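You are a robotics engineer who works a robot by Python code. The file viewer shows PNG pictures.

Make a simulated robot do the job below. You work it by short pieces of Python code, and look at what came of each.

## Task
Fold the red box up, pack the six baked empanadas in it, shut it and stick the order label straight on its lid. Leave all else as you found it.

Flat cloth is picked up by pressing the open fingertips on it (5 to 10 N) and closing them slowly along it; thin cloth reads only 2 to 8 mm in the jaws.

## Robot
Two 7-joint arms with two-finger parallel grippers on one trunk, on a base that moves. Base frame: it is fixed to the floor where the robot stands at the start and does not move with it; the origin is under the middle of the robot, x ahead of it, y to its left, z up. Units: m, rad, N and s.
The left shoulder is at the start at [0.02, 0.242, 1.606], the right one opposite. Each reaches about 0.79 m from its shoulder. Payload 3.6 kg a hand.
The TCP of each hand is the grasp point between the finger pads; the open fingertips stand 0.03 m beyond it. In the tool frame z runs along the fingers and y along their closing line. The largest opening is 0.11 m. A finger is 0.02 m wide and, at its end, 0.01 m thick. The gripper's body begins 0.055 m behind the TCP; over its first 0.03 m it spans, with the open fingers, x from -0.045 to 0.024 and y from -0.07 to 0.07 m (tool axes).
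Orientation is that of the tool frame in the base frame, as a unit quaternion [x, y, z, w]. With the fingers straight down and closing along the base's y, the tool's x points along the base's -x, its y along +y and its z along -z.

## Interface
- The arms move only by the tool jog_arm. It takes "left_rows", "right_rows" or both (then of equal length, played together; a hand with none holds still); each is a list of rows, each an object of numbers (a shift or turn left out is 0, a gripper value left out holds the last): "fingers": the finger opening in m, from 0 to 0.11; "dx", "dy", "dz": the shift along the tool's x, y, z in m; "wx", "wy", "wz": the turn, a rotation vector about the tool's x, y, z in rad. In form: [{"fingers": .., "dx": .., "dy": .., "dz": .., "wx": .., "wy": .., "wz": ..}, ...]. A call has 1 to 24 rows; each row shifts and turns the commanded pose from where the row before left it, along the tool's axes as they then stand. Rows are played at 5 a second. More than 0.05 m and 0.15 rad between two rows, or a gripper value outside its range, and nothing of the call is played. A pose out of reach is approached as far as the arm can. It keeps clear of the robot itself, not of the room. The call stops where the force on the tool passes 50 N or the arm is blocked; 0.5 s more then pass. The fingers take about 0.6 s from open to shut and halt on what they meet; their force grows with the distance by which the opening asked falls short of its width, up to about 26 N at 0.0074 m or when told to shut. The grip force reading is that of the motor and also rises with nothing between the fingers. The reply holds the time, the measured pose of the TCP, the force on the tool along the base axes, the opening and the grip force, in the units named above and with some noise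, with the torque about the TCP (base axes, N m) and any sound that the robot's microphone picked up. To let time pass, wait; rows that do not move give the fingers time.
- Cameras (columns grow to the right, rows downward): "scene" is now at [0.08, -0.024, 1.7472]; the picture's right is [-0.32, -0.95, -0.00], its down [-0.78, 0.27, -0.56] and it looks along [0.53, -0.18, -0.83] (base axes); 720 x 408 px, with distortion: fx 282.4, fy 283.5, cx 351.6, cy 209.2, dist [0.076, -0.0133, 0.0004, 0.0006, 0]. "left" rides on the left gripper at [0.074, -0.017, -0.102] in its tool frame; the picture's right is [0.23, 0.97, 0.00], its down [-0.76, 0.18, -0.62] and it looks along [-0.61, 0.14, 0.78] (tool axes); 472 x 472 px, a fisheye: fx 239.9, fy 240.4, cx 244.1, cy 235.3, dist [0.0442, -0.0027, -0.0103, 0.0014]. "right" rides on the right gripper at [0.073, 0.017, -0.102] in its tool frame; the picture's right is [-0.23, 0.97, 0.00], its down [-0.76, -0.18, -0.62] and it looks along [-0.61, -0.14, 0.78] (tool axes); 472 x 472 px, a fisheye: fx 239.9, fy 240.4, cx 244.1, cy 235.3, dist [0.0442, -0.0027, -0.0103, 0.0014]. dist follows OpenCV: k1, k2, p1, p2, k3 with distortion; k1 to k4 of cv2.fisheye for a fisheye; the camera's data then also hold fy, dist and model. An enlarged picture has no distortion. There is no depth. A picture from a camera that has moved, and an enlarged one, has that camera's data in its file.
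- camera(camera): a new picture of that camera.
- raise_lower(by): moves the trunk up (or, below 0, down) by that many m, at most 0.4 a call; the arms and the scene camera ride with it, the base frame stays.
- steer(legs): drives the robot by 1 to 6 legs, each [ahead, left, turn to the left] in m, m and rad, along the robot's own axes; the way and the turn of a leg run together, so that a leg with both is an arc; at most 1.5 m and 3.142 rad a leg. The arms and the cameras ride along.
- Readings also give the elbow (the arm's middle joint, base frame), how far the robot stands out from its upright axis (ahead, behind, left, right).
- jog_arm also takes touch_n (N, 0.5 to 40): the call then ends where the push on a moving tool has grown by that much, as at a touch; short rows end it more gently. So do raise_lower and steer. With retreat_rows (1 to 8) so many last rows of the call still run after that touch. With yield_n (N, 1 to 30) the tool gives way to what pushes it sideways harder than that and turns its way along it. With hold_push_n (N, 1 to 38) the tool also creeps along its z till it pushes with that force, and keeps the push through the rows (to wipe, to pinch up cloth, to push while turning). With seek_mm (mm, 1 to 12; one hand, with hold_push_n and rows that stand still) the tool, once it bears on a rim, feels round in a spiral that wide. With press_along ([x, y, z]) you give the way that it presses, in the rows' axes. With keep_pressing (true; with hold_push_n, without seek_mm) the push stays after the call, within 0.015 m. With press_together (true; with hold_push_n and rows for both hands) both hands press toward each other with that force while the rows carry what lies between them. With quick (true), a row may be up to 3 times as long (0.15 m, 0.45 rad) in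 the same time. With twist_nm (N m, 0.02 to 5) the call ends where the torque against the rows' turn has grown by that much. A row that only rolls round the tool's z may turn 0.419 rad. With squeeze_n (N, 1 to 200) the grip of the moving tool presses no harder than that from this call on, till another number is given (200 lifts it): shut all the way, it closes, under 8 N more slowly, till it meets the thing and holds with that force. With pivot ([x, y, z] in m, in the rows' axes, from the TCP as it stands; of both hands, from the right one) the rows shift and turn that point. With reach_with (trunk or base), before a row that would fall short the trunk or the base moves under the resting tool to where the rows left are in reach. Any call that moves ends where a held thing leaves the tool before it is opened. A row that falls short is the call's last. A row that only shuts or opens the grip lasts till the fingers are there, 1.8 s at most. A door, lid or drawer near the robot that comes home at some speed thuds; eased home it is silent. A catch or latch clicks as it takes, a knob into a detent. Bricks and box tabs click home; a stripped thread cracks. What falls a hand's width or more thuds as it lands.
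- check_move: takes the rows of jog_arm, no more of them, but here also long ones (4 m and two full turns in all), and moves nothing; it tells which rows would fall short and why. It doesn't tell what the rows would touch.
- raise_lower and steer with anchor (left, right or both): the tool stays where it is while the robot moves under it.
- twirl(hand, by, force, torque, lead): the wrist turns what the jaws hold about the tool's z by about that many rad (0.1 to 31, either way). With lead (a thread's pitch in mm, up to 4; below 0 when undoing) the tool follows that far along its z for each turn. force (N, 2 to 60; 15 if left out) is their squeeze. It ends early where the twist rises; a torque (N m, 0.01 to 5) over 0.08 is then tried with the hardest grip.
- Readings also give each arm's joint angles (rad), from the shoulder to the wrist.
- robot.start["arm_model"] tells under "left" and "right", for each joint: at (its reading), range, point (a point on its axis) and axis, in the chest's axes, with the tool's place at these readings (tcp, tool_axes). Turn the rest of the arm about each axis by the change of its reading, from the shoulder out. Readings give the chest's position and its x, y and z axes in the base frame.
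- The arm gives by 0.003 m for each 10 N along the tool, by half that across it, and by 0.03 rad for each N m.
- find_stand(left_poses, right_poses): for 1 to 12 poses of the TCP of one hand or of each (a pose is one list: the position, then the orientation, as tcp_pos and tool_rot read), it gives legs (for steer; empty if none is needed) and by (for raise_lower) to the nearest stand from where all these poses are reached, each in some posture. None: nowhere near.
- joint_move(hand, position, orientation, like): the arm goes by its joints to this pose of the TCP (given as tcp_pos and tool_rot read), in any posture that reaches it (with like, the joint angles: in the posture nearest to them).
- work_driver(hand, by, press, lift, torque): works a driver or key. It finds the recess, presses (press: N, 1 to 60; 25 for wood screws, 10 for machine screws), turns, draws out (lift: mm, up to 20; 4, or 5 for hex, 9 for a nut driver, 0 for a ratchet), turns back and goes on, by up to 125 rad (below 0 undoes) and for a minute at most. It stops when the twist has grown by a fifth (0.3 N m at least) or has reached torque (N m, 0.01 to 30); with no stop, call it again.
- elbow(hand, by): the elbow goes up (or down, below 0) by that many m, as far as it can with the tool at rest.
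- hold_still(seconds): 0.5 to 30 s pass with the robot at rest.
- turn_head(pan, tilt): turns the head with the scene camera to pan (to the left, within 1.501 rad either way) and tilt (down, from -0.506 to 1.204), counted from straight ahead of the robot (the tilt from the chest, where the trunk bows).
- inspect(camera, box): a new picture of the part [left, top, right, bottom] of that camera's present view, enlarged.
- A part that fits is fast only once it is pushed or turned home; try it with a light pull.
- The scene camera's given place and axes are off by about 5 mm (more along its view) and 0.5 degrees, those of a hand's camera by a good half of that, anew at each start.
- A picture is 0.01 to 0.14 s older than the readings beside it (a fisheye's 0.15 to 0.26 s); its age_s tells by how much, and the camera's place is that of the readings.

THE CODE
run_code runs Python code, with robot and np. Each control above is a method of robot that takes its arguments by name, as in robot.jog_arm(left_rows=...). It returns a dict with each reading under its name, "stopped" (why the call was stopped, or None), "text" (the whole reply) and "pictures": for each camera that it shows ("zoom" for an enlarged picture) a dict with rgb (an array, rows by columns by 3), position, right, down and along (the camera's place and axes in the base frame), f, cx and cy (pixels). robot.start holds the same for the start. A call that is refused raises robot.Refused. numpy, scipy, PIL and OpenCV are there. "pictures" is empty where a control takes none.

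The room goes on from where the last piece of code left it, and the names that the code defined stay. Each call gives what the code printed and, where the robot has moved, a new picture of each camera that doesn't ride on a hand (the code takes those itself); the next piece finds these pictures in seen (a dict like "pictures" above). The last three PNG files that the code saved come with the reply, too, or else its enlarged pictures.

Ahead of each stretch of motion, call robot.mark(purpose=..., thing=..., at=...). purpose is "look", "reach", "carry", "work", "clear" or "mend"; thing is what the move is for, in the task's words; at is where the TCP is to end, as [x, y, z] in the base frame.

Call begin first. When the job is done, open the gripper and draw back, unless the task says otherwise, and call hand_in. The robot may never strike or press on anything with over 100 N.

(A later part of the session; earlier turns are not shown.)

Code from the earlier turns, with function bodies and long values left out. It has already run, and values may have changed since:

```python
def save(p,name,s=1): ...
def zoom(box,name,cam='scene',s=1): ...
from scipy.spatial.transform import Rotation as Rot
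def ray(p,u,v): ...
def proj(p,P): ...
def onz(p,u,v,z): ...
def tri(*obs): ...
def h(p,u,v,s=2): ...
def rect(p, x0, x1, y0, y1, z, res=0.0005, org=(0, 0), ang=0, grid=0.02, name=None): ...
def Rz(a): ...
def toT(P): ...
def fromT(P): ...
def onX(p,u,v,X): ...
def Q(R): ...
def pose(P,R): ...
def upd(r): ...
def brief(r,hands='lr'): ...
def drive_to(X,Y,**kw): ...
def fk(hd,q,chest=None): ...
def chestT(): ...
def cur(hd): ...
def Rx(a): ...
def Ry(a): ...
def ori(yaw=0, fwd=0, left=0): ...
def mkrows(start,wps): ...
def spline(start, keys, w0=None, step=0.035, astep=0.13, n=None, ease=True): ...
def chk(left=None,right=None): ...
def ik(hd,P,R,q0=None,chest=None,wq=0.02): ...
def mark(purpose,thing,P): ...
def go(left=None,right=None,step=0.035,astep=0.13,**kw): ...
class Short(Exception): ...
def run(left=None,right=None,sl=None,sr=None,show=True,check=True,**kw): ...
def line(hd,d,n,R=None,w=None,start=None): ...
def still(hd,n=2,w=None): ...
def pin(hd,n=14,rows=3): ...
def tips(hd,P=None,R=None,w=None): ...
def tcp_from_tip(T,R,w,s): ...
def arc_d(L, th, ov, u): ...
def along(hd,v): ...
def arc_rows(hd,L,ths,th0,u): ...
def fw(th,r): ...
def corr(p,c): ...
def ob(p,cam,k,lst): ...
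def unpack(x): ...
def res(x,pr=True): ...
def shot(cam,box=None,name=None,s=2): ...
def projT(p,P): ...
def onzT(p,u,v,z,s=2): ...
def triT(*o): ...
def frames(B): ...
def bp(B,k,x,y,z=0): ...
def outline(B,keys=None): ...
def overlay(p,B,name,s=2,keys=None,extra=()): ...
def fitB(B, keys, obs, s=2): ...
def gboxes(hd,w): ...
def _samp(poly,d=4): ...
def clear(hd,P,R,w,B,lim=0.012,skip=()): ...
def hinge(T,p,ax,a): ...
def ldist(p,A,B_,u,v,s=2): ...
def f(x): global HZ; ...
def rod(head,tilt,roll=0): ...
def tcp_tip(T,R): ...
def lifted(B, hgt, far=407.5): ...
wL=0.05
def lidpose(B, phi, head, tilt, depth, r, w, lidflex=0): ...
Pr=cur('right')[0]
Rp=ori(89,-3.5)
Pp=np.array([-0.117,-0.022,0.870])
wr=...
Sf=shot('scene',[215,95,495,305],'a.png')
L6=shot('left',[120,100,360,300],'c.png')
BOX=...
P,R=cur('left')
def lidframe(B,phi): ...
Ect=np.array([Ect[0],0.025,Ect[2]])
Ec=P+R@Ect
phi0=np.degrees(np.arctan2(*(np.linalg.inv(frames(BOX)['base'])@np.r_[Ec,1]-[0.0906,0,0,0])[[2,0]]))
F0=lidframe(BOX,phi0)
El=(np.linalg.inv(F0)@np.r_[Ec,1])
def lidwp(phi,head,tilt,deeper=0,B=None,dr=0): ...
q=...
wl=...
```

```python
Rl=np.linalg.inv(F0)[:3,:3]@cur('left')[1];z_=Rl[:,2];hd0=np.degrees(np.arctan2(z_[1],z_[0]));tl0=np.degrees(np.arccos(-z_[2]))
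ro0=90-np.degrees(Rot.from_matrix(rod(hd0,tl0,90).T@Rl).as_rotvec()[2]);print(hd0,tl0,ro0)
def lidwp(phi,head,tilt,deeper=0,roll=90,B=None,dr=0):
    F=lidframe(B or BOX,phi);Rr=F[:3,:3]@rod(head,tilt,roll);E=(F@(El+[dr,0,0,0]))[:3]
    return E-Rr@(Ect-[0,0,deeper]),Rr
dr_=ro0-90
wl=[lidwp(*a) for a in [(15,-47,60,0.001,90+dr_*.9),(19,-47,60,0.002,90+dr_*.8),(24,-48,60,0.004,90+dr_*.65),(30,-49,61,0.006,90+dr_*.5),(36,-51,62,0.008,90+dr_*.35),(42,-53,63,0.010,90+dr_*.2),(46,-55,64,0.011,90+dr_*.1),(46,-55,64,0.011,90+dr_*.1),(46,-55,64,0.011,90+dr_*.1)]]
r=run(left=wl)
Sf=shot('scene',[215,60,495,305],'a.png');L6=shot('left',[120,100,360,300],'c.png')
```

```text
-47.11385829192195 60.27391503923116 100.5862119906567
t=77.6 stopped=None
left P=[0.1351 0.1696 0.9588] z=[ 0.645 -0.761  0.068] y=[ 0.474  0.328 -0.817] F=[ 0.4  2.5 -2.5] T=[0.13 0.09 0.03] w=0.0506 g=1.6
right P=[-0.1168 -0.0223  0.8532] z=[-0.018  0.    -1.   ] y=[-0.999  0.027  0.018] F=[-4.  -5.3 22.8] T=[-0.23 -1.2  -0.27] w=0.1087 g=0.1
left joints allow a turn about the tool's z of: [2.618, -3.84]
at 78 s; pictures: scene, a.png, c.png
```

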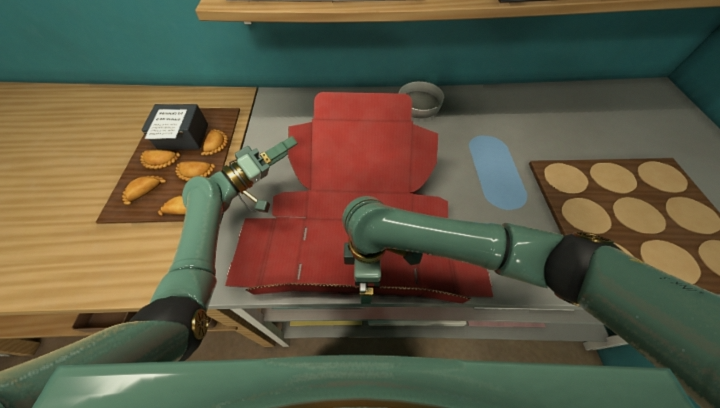

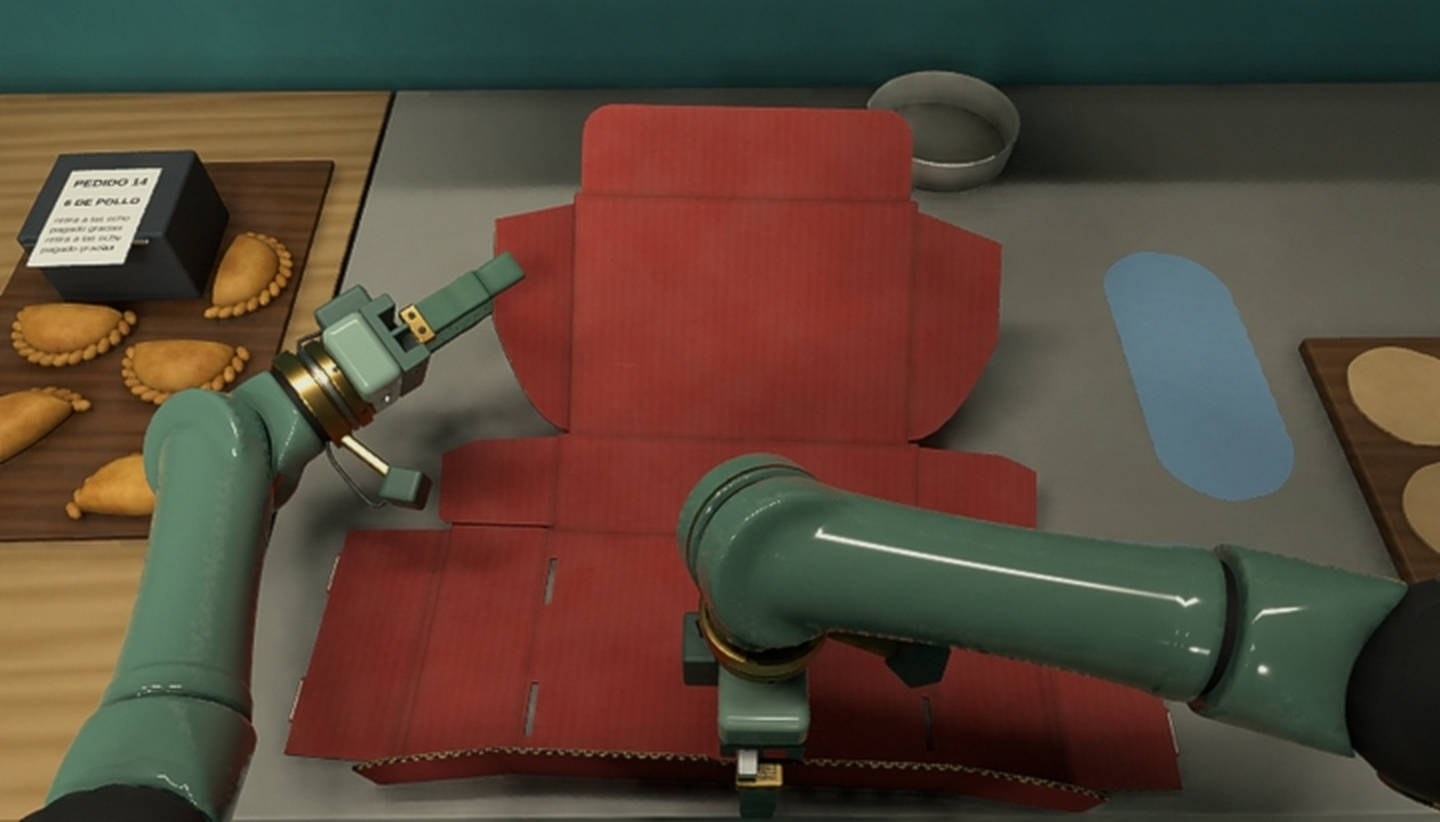

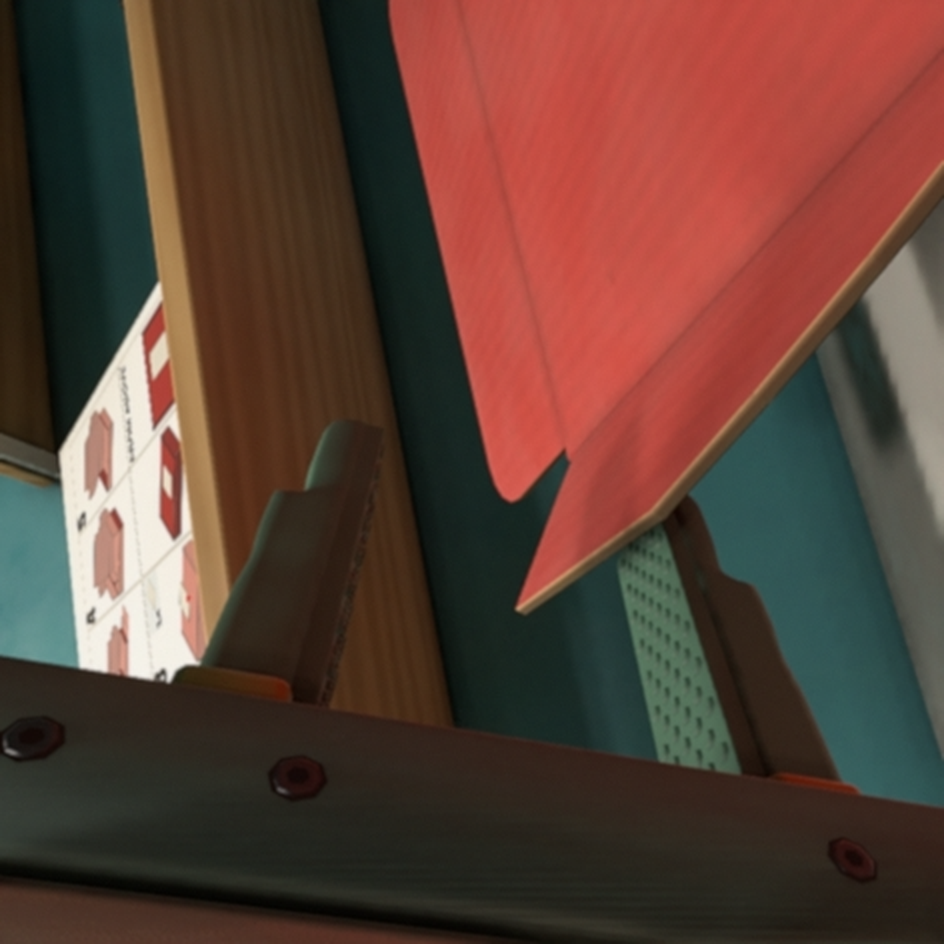

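```python
BOX=fitB(dict(BOX,back=20,lid=8,dL=35),['x','y','yaw','back','lid','dL'],[(Sf,'t2L',-85.4,288.6,1.5,285,752),(Sf,'t2L',85.4,288.6,1.5,347,531),(Sf,'t2R',-85.4,-288.6,1.5,1181,786),(Sf,'dR',312.5,-190,1.5,1001,244),(Sf,'eBL',145.7,221.5,1.5,443,454),(Sf,'eBR',145.7,-221.5,1.5,1035,470),(L6,'dL',312.5,190,1.5,516,609),(L6,'dL',240,190,1.5,651,515),(Sf,'lid',341,126.7,1.5,575,195),(Sf,'lid',341,-126.7,1.5,917,203),(Sf,'dL',312.5,190,1.5,496,219),(L6,'lid',341,126.7,1.5,568,461)])
P,R=cur('left');print([R.T@(bp(BOX,'dL',x,190,-1.5)-P) for x in (240,250,260)],clear('left',P,R,wL,BOX))
overlay(Sf,BOX,'a.png')
```

```text
{'x': -0.0652, 'y': -0.0051, 'yaw': -0.0436, 'back': 28.3957, 'lid': 6.6108, 'dL': 37.2904} res [ 0.2  0.4  1.  -1.3  0.1  1.   0.9  0.   0.1 -0.4  0.8  0.8  0.4  2.4 -0.2 -1.7  0.3 -0.1  0.5 -0.1  0.   0.   0.3  1.8]
[array([0.0171, 0.0227, 0.0044]), array([0.0091, 0.0218, 0.0103]), array([0.0011, 0.0209, 0.0162])] [(-0.2, 'tipp', 'dL'), (3.3, 'finp', 'dL')]
at 78 s; pictures: a.png
```

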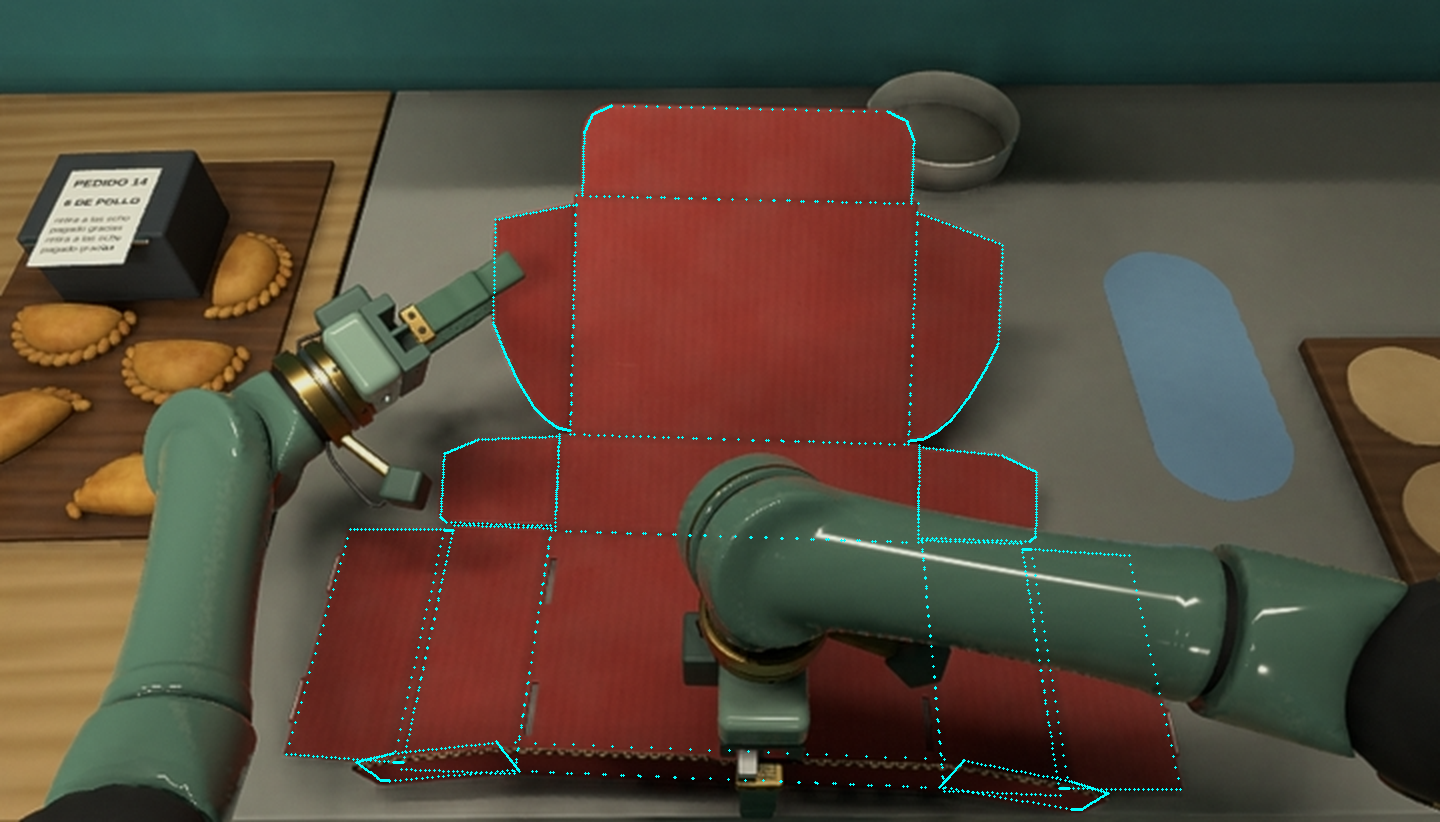

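```python
P,R=cur('left');Ect=np.array([0.01,0.025,0.03]);Ec=P+R@Ect
F0=frames(BOX)['back'];El=np.linalg.inv(F0)@np.r_[Ec,1];print(El,(np.linalg.inv(frames(BOX)['dL'])@np.r_[Ec,1]))
def hta(Rl):
    z_=Rl[:,2];hd0=np.degrees(np.arctan2(z_[1],z_[0]));tl0=np.degrees(np.arccos(-z_[2]))
    return hd0,tl0,90-np.degrees(Rot.from_matrix(rod(hd0,tl0,90).T@Rl).as_rotvec()[2])
h0=hta(F0[:3,:3].T@R);print(h0)
def lidwp(phi,head,tilt,roll,dy=0,dn=0,dr=0,B=None):
    F=lidframe(B or BOX,phi);Rr=F[:3,:3]@rod(head,tilt,roll);E=(F@(El+[dr,dy,dn,0]))[:3]
    return E-Rr@Ect,Rr
b0=BOX['back'];wl=[]
for u in np.linspace(0,1,12)[1:]:
    k=min(1,u*3);wl.append(lidwp(b0+(90-b0)*u,h0[0]+(-76-h0[0])*u,h0[1]+(72-h0[1])*u,h0[2]+(90-h0[2])*u,dy=0.003*k,dn=-0.004*k))
for p,rr in wl[2::4]+wl[-1:]: print(p,rr[:,2])
for i in (4,10): print(clear('left',*wl[i],wL,dict(BOX,back=b0+(90-b0)*(i+1)/11,dL=32),0.015),clear('right',*cur('right'),0.11,dict(BOX,back=b0+(90-b0)*(i+1)/11,dL=32),0.03,skip=('base','front')))
r=run(left=wl[:5]+[wl[4]]*2)
Sf=shot('scene',[215,40,495,305],'a.png');L6=shot('left',[120,100,360,300],'c.png')
```

```text
[0.2569 0.1641 0.0386 1.    ] [ 0.2607  0.1732 -0.0008  1.    ]
(np.float64(-49.34846717836466), np.float64(74.80970378136308), np.float64(76.19173941876457))
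[0.0967 0.1757 0.9831] [ 0.5323 -0.8268  0.1816]
[0.0336 0.1804 1.0001] [ 0.3779 -0.8931  0.244 ]
[-0.0339  0.1835  0.9927] [ 0.2685 -0.9354  0.2301]
[-0.0339  0.1835  0.9927] [ 0.2685 -0.9354  0.2301]
[(0.4, 'tipp', 'dL'), (4.5, 'finp', 'dL')] [(1.5, 'tipm', 'table'), (3.7, 'tipp', 'table'), (23.4, 'finm', 'table'), (25.7, 'finp', 'table')]
[(0.5, 'tipp', 'dL'), (6.1, 'finp', 'dL')] [(1.5, 'tipm', 'table'), (3.7, 'tipp', 'table'), (23.4, 'finm', 'table'), (25.7, 'finp', 'table')]
t=79.1 stopped=None
left P=[0.0676 0.1786 0.9947] z=[ 0.452 -0.863  0.226] y=[ 0.793  0.273 -0.545] F=[ 1.5  1.6 -1.7] T=[0.02 0.02 0.06] w=0.0503 g=1.1
right P=[-0.1168 -0.0223  0.8532] z=[-0.018  0.    -1.   ] y=[-0.999  0.027  0.018] F=[-3.6 -5.6 23.6] T=[-0.18 -1.2  -0.29] w=0.1090 g=0.1
left joints allow a turn about the tool's z of: [2.618, -4.014]
at 79 s; pictures: scene, a.png, c.png
```

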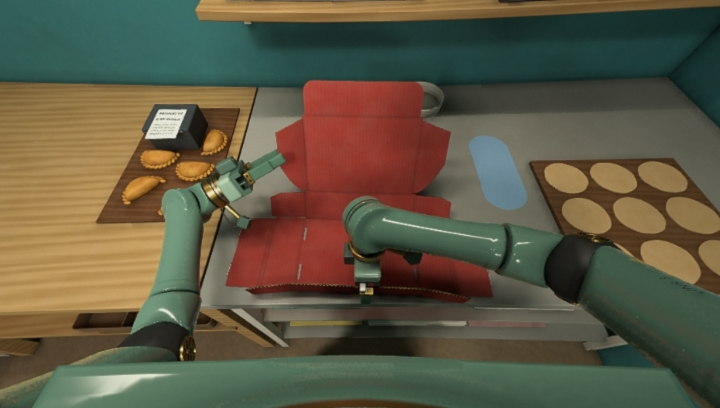

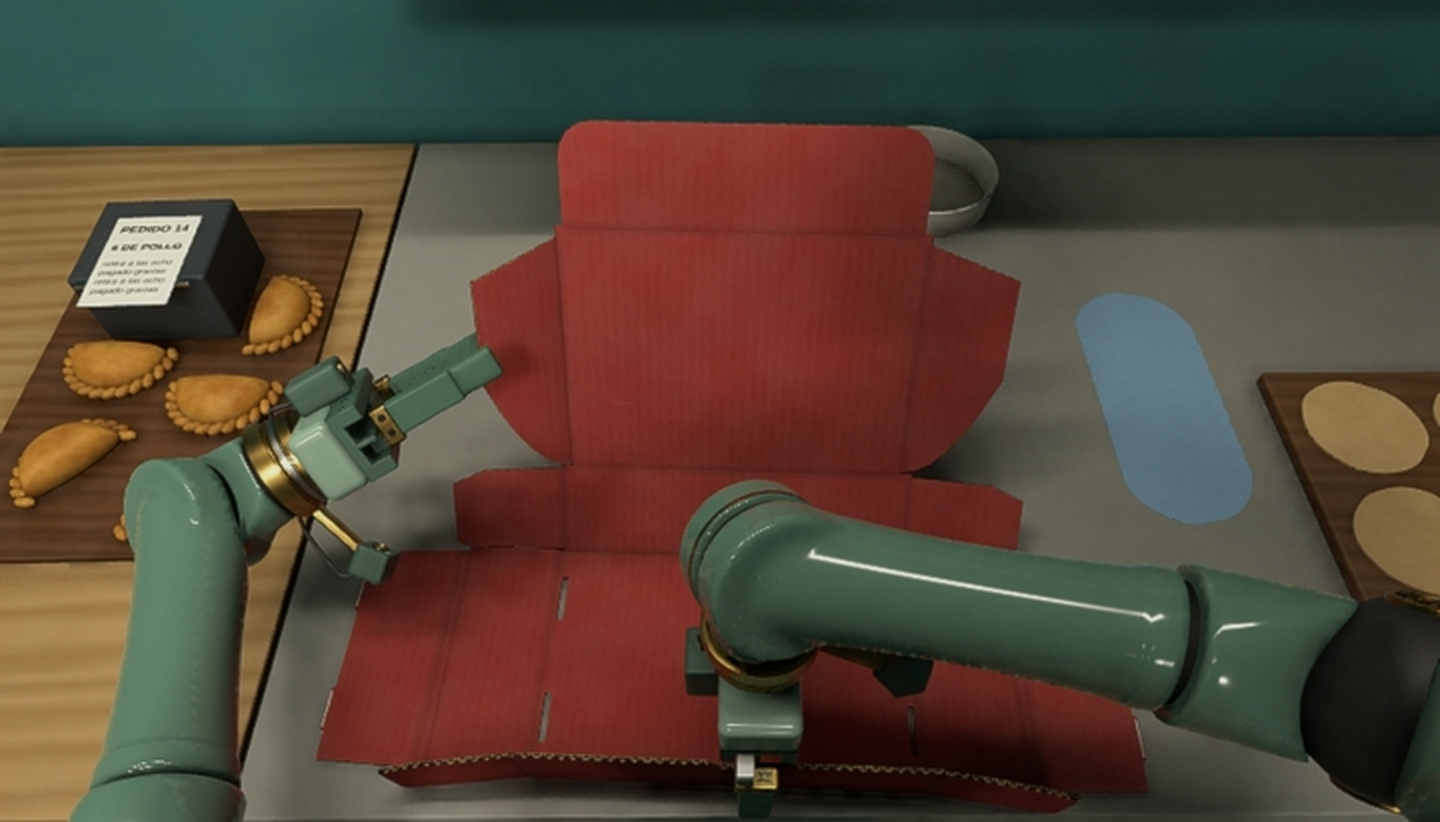

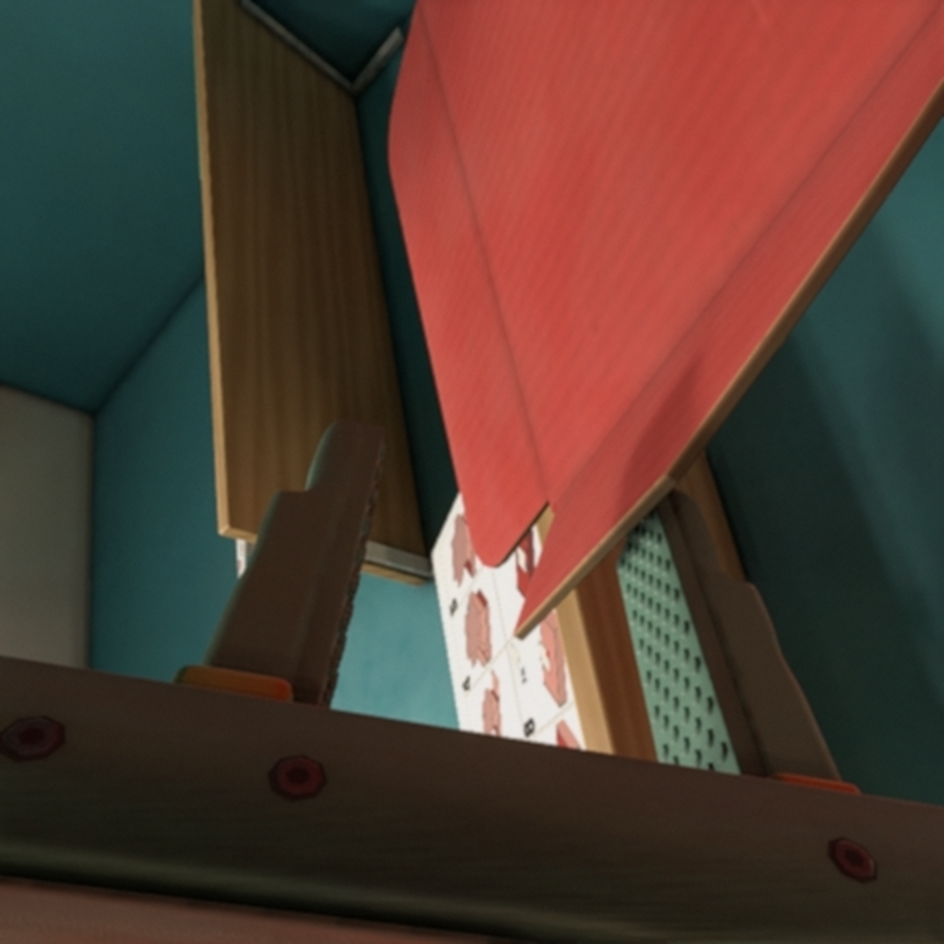

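```python
BOX=fitB(dict(BOX,back=52,lid=6,dL=35),['x','y','yaw','back','lid','dL'],[(Sf,'t2L',-85.4,288.6,1.5,317,758),(Sf,'t2R',-85.4,-288.6,1.5,1147,790),(Sf,'dR',312.5,-190,1.5,1019,284),(Sf,'eBL',145.7,221.5,1.5,455,484),(Sf,'eBR',145.7,-221.5,1.5,1021,500),(L6,'dL',312.5,190,1.5,515,633),(L6,'dL',240,190,1.5,668,477),(Sf,'lid',341,126.7,1.5,556,227),(Sf,'lid',341,-126.7,1.5,934,235),(Sf,'dL',312.5,190,1.5,472,284),(L6,'lid',341,126.7,1.5,549,505)])
P,R=cur('left');Ec=P+R@Ect;print(np.linalg.inv(frames(BOX)['dL'])@np.r_[Ec,1],np.linalg.inv(frames(BOX)['back'])@np.r_[Ec,1])
```

```text
{'x': -0.0645, 'y': -0.006, 'yaw': -0.044, 'back': 55.6034, 'lid': 6.646, 'dL': 33.7804} res [ 0.5 -0.6  0.8 -0.1  2.1 -0.3 -0.4 -0.1  1.9  0.8  0.   2.3  0.2 -1.8  1.   1.2  0.8  1.6  0.4 -0.4  0.7  3.7]
[ 0.2606  0.1756 -0.0016  1.    ] [0.2569 0.1682 0.0369 1.    ]
at 79 s; pictures: none, as the robot has not moved
```

```python
F0=frames(BOX)['back'];El=np.linalg.inv(F0)@np.r_[Ec,1];h0=hta(F0[:3,:3].T@R);print(h0);b0=BOX['back'];wl=[]
for u in np.linspace(0,1,7)[1:]:
    wl.append(lidwp(b0+(90-b0)*u,h0[0]+(-76-h0[0])*u,h0[1]+(74-h0[1])*u,h0[2]+(88-h0[2])*u,dy=-0.001*u))
r=run(left=wl+[wl[-1]]*2)
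Sf=shot('scene',[215,40,495,305],'a.png');L6=shot('left',[120,100,360,300],'c.png')
```

```text
(np.float64(-61.22366074599277), np.float64(73.9620180282337), np.float64(81.93115900008424))
t=80.8 stopped=None
left P=[-0.0346  0.1831  0.9897] z=[ 0.23  -0.945  0.233] y=[ 0.973  0.231 -0.025] F=[0.5 2.2 1.6] T=[-0.03 -0.04  0.12] w=0.0502 g=1.0
right P=[-0.1168 -0.0222  0.8532] z=[-0.018  0.    -1.   ] y=[-0.999  0.027  0.018] F=[-4.5 -6.1 22. ] T=[-0.14 -1.22 -0.31] w=0.1090 g=0.0
left joints allow a turn about the tool's z of: [1.571, -4.363]
at 81 s; pictures: scene, a.png, c.png
```

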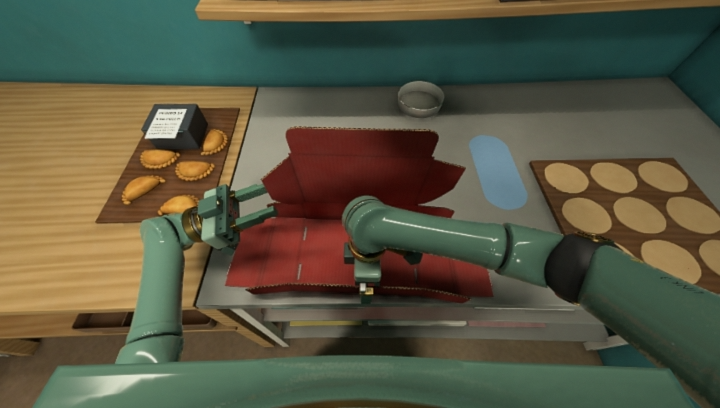

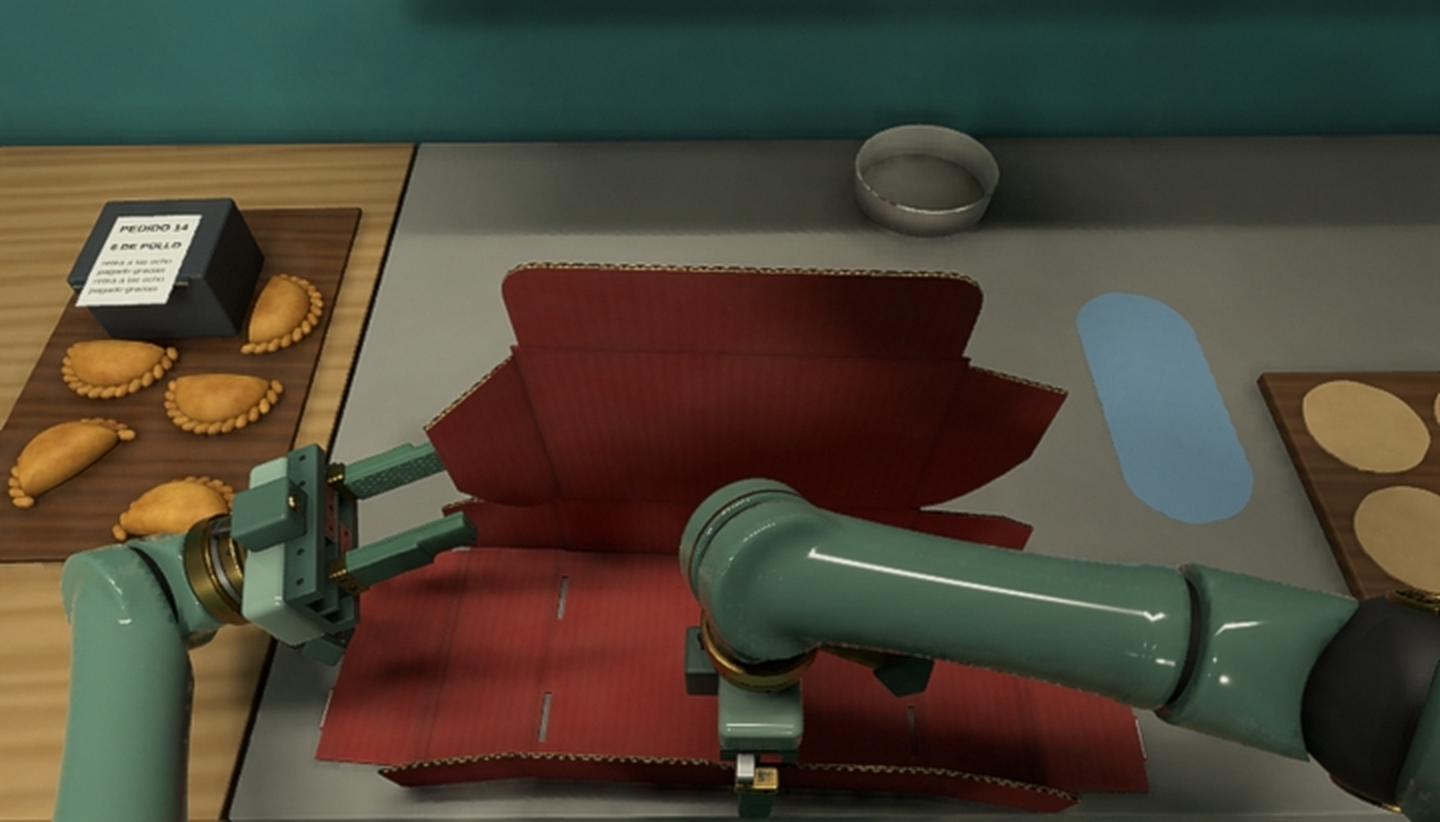

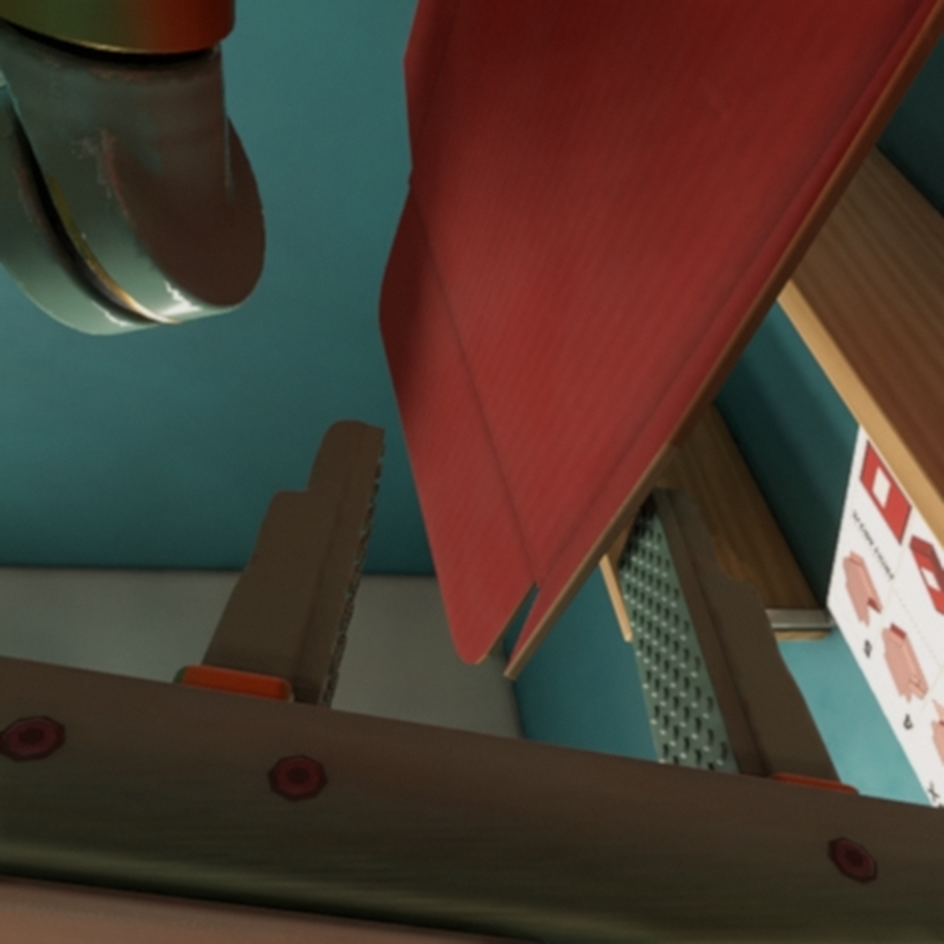

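```python
mark('clear','lid of the red box (let it settle)',lidwp(36,-65,75,90,dn=-0.012,dr=-0.008)[0])
wl=[]
for u in np.linspace(0,1,8)[1:]:
    wl.append(lidwp(90+(40-90)*u,-76+11*u,74+u,88+2*u,dy=-0.001,dn=-0.02*u,dr=-0.004*u**2))
r=run(left=wl)
Sf=shot('scene',[215,40,495,305],'a.png');L6=shot('left',[120,100,360,300],'c.png')
```

```text
t=83.3 stopped=None
left P=[0.1279 0.1778 0.9638] z=[ 0.443 -0.895  0.061] y=[ 0.542  0.213 -0.813] F=[-0.   0.2  0.4] T=[0.   0.   0.01] w=0.0501 g=0.1
right P=[-0.1168 -0.0222  0.8532] z=[-0.017 -0.001 -1.   ] y=[-1.     0.024  0.017] F=[-3.8 -4.4 23.6] T=[-0.19 -1.2  -0.28] w=0.1090 g=0.2
left joints allow a turn about the tool's z of: [2.618, -3.665]
at 83 s; pictures: scene, a.png, c.png
```

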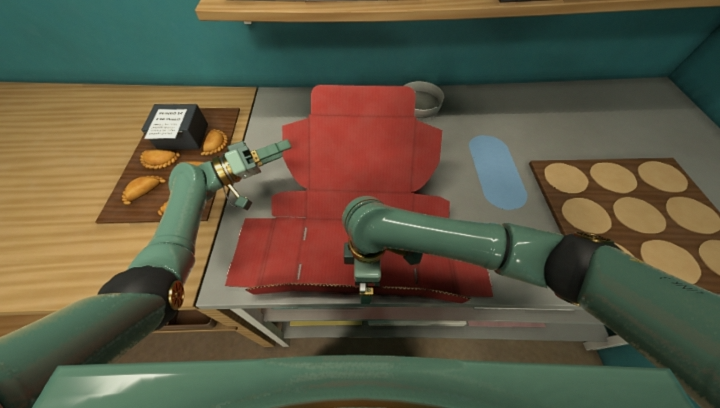

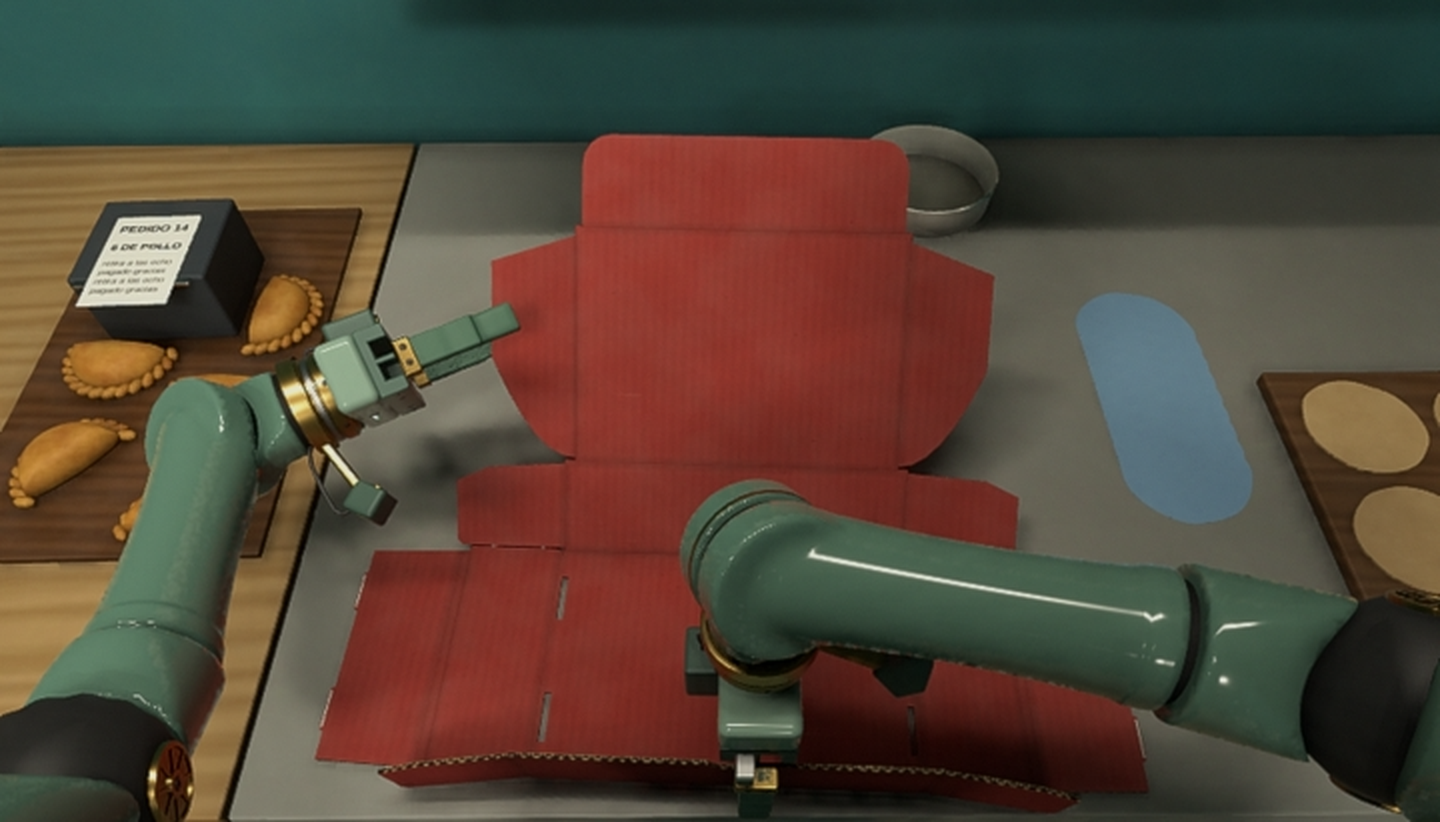

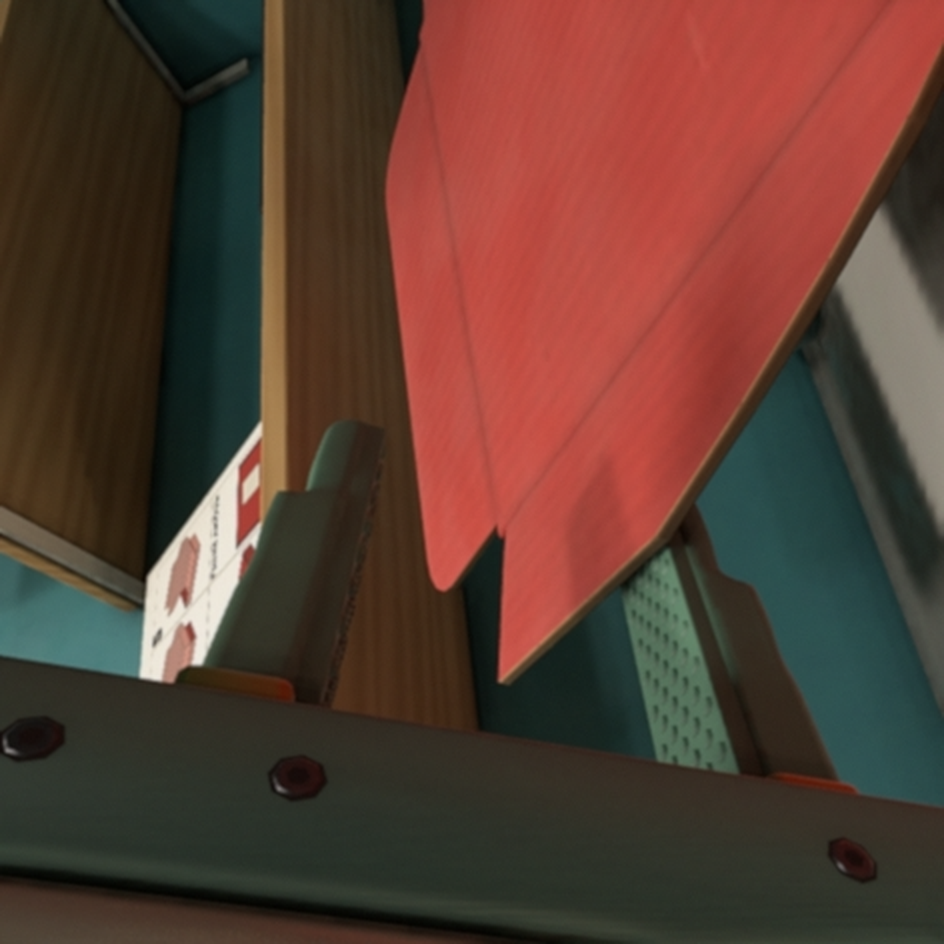

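```python
BOX=fitB(dict(BOX,back=43,lid=0,dL=20),['x','y','yaw','back','lid','dL'],[(Sf,'t2L',-85.4,288.6,1.5,317,758),(Sf,'t2L',85.4,288.6,1.5,375,551),(Sf,'t2R',-85.4,-288.6,1.5,1147,790),(Sf,'dR',312.5,-190,1.5,993,276),(Sf,'eBL',145.7,221.5,1.5,459,480),(Sf,'eBR',145.7,-221.5,1.5,1018,498),(L6,'dL',312.5,190,1.5,499,680),(L6,'dL',240,190,1.5,657,537),(Sf,'lid',341,126.7,1.5,577,226),(Sf,'lid',341,-126.7,1.5,912,233),(Sf,'dL',312.5,190,1.5,492,261),(L6,'lid',341,126.7,1.5,498,535)])
print(clear('left',*cur('left'),wL,BOX,0.015))
def lid2(phi,head,tilt,roll,w,r=0.15,y=0.112,dn=-0.0015,lid=0,B=None):
    # pad's tip centre at radius r, y, dn (normal) in the lid's frame
    F=frames(dict(B or BOX,back=phi,lid=lid))['lid'];Rr=F[:3,:3]@rod(head,tilt,roll);T=(F@np.array([0.0906+r,y,dn,1]))[:3]
    return tcp_from_tip(T,Rr,w,1),Rr,w
b0=BOX['back'];l0=BOX['lid']
ST2=[(b0,-68,77,90,0.056,0.155,0.116,-0.011,l0),(55,-72,80,90,0.06,0.155,0.114,-0.005,3),(70,-77,85,90,0.06,0.155,0.113,-0.003,5),(85,-82,90,90,0.064,0.155,0.112,-0.0015,6),(100,-86,96,90,0.068,0.155,0.112,-0.0015,6),(115,-88,102,90,0.072,0.155,0.112,-0.0015,6),(130,-90,107,90,0.076,0.155,0.112,-0.0015,6),(143,-90,110,90,0.076,0.155,0.112,-0.0015,6)]
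q=None
for a in ST2:
    p,rr,w=lid2(*a);q,err,el=ik('left',p,rr,q);print(a[0],p,rr[:,2].round(2),q.round(2),round(err,4),el.round(2),clear('left',p,rr,w,dict(BOX,back=a[0],lid=a[-1]),0.015))
Rp2=Rz(BOX['yaw'])@ori(90,0,12);Pp2=tcp_tip(bp(BOX,'base',-10,-245,3.5),Rp2);print(Pp2,Rp2[:,2])
for ph in (90,110,130,143): print(ph,clear('right',Pp2,Rp2,0.08,dict(BOX,back=ph,lid=6),0.03,skip=('t2R','t1R','sR')))
chk(left=[lid2(*a)[:2] for a in ST2],right=[(cur('right')[0]+[0.003,0,0.085],cur('right')[1]),(Pp2+[0,0,0.06],Rp2),(Pp2,Rp2)])
```

```text
{'x': -0.0642, 'y': -0.0043, 'yaw': -0.0437, 'back': 43.1331, 'lid': -1.2443, 'dL': 17.6552} res [-0.8 -0.7 -0.3 -1.3 -0.3 -0.4  0.6 -0.2 -1.3 -0.4 -0.  -0.7  0.6  1.5 -0.  -2.  -0.6  0.3  0.1  0.7 -0.6 -0.4 -0.2 -0. ]
[(1.0, 'finp', 'dL'), (1.0, 'tipp', 'dL')]
43.1331384570924 [0.1248 0.1248 0.9378] [ 0.38 -0.92  0.08] [ 0.67  0.07  0.1   0.6   2.22 -1.6  -0.58] 0.0 [-0.21  0.27  1.05] [(5.7, 'tipp', 'dL'), (5.7, 'tipp', 'lid'), (6.1, 'finp', 'dL'), (6.7, 'finp', 'lid'), (8.8, 'carp', 'dL'), (10.5, 'body', 'dL')]
55 [0.0883 0.1263 0.9604] [ 0.27 -0.95  0.17] [ 0.58  0.07  0.12  0.79  2.33 -1.79 -0.69] 0.0 [-0.23  0.27  1.03] [(0.6, 'tipp', 'dL'), (0.6, 'tipp', 'lid'), (1.2, 'finp', 'dL'), (3.5, 'finp', 'lid'), (7.0, 'carp', 'dL'), (9.2, 'body', 'dL')]
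70 [0.0485 0.1304 0.9712] [ 0.1  -0.98  0.19] [ 0.53  0.09  0.11  0.88  2.46 -2.03 -0.82] 0.0 [-0.24  0.28  1.03] [(0.1, 'tipp', 'dL'), (0.1, 'tipp', 'lid'), (1.4, 'finp', 'dL'), (4.0, 'finp', 'lid'), (8.5, 'body', 'dL'), (11.5, 'carp', 'dL')]
85 [0.007  0.1344 0.9717] [-0.05 -0.99  0.14] [ 0.46  0.12  0.08  1.03  2.54 -2.2  -0.94] 0.0 [-0.26  0.28  1.02] [(-0.0, 'tipp', 'dL'), (-0.0, 'tipp', 'lid'), (1.9, 'finp', 'dL'), (4.4, 'finp', 'lid'), (8.4, 'body', 'dL')]
100 [-0.03    0.1396  0.9621] [-0.16 -0.99  0.04] [ 0.39  0.15  0.06  1.16  2.58 -2.34 -1.07] 0.0 [-0.28  0.29  1.01] [(0.1, 'tipp', 'lid'), (1.5, 'tipp', 'dL'), (4.2, 'finp', 'dL'), (6.0, 'finp', 'lid'), (10.8, 'body', 'dL'), (11.5, 'cam', 'eBL')]
115 [-0.0631  0.1446  0.9429] [-0.24 -0.97 -0.08] [ 0.32  0.15  0.07  1.26  2.56 -2.46 -1.23] 0.0 [-0.3  0.3  1. ] [(0.2, 'tipp', 'lid'), (3.0, 'tipp', 'dL'), (6.3, 'finp', 'dL'), (7.4, 'finp', 'lid'), (7.7, 'cam', 'eBL'), (14.3, 'body', 'dL')]
130 [-0.091   0.1488  0.9158] [-0.24 -0.95 -0.21] [ 0.23  0.11  0.14  1.38  2.46 -2.57 -1.42] 0.0 [-0.33  0.28  0.99] [(0.3, 'tipp', 'lid'), (4.2, 'tipp', 'dL'), (8.0, 'finp', 'dL'), (8.7, 'finp', 'lid'), (12.9, 'cam', 'eBL'), (14.9, 'tipm', 'eFL'), (14.9, 'tipm', 'front')]
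143 [-0.1078  0.1509  0.8873] [-0.22 -0.93 -0.29] [ 0.18  0.02  0.25  1.42  2.35 -2.69 -1.62] 0.0 [-0.34  0.26  0.98] [(0.4, 'tipp', 'lid'), (4.3, 'tipm', 'eFL'), (4.9, 'tipp', 'dL'), (6.5, 'tipm', 'front'), (7.4, 'body', 'eFL'), (7.5, 'finm', 'eFL'), (7.8, 'body', 't2L'), (8.2, 'cam', 't2L'), (9.0, 'finp', 'dL'), (9.3, 'finp', 'lid'), (10.5, 'body', 'table'), (10.7, 'cam', 'table'), (11.6, 'tipm', 'sL'), (12.0, 'tipm', 'base'), (12.5, 'finm', 'sL'), (13.5, 'body', 't1L'), (14.2, 'tipm', 'table'), (14.8, 'cam', 'eBL')]
[-0.0852 -0.2549  0.8545] [ 0.0091  0.2077 -0.9781]
90 [(2.6, 'tipm', 'table'), (2.6, 'tipp', 'table'), (24.1, 'finm', 'table'), (24.1, 'finp', 'table')]
110 [(2.6, 'tipm', 'table'), (2.6, 'tipp', 'table'), (24.1, 'finm', 'table'), (24.1, 'finp', 'table')]
130 [(2.6, 'tipm', 'table'), (2.6, 'tipp', 'table'), (21.1, 'finm', 'eBR'), (24.1, 'finm', 'table'), (24.1, 'finp', 'table'), (26.2, 'pack', 'dR'), (26.6, 'tipm', 'eBR')]
143 [(2.6, 'tipm', 'table'), (2.6, 'tipp', 'table'), (17.4, 'finm', 'eBR'), (18.9, 'tipm', 'eBR'), (24.1, 'finm', 'table'), (24.1, 'finp', 'table'), (26.9, 'pack', 'dR')]
every row is in reach
at 83 s; pictures: scene
```

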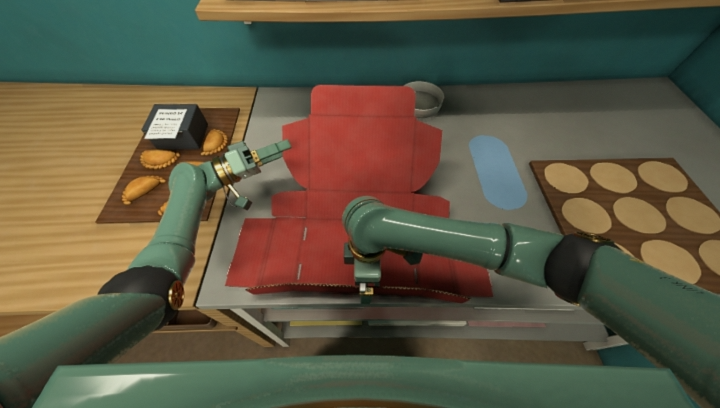

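```python
wL=0.054
ST2=[(b0,-68,77,90,wL,0.155,0.116,-0.011,l0),(55,-72,80,90,wL,0.155,0.114,-0.005,3),(70,-77,85,90,wL,0.155,0.113,-0.003,5),(85,-83,90,90,wL,0.155,0.113,-0.0015,6),(100,-88,96,90,wL,0.155,0.113,-0.0015,6),(115,-91,102,90,wL,0.154,0.113,-0.0015,6),(130,-92,107,90,wL,0.152,0.113,-0.0015,6),(143,-92,109,90,wL,0.150,0.113,-0.0015,6)]
for a in ST2:
    p,rr,w=lid2(*a);print(a[0],[c for c in clear('left',p,rr,w,dict(BOX,back=a[0],lid=a[-1]),0.015) if c[1] not in('tipp','finp')])
Pr,Rr_=cur('right');p0=lid2(*ST2[0])
mid=lid2(b0,-66,76,90,wL,0.158,0.150,0.001,l0);print(clear('left',*mid,BOX,0.01))
mark('reach','back of the lid and right side panel of the red box',p0[0])
r=go(left=[mid,p0],right=[(Pr+[0.0,0,0.03],Rr_,0.11),(Pr+[0.004,-0.015,0.088],Rr_,0.105),(Pp2+[0.005,0.07,0.088],Rp2,0.085),(Pp2+[0.003,0.005,0.05],Rp2,0.08),(Pp2+[0,0,0.006],Rp2,0.08)],step=0.032)
r=run(right=line('right',[0,0,-0.012],6,R=Rp2),touch_n=5,show=False)
mark('work','right side panel of the red box (hold it down)',cur('right')[0])
pin('right',26,2)
Sf=shot('scene',[215,40,495,305],'a.png')
```

```text
43.1331384570924 [(8.8, 'carp', 'dL'), (10.5, 'body', 'dL')]
55 [(7.0, 'carp', 'dL'), (9.2, 'body', 'dL')]
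70 [(8.5, 'body', 'dL'), (11.5, 'carp', 'dL')]
85 [(9.4, 'body', 'dL')]
100 [(8.2, 'cam', 'eBL'), (11.9, 'body', 'dL')]
115 [(13.0, 'cam', 'eBL'), (14.9, 'body', 'dL')]
130 [(11.0, 'finm', 'dL'), (11.9, 'carm', 'dL')]
143 [(7.8, 'body', 'eFL'), (8.7, 'finm', 'dL'), (10.5, 'carm', 'dL'), (14.6, 'body', 't2L'), (14.8, 'cam', 't2L')]
[(3.5, 'tipp', 'dL'), (4.3, 'finp', 'dL')]
t=87.0 stopped=None
left P=[0.1233 0.1245 0.9366] z=[ 0.377 -0.923  0.078] y=[ 0.601  0.18  -0.779] F=[ 0.7 -0.4  0.2] T=[0.03 0.01 0.01] w=0.0543 g=0.1
right P=[-0.0834 -0.2556  0.8557] z=[-0.011  0.206 -0.978] y=[-0.999  0.038  0.019] F=[1.5 1.3 8.7] T=[ 0.02 -0.53  0.09] w=0.0801 g=1.3
left joints allow a turn about the tool's z of: [2.443, -3.665]
right joints allow a turn about the tool's z of: [3.316, -2.618]
t=88.7 stopped=None
left P=[0.1233 0.1246 0.9366] z=[ 0.381 -0.921  0.079] y=[ 0.599  0.181 -0.78 ] F=[-0.3  0.7 -0.1] T=[-0.05  0.    0.01] w=0.0543 g=0.3
right P=[-0.0837 -0.2554  0.8539] z=[-0.003  0.204 -0.979] y=[-0.999  0.037  0.011] F=[-2.5 -1.8 22.1] T=[-0.18 -0.89 -0.07] w=0.0792 g=0.0
right joints allow a turn about the tool's z of: [3.316, -2.618]
at 89 s; pictures: scene, a.png
```

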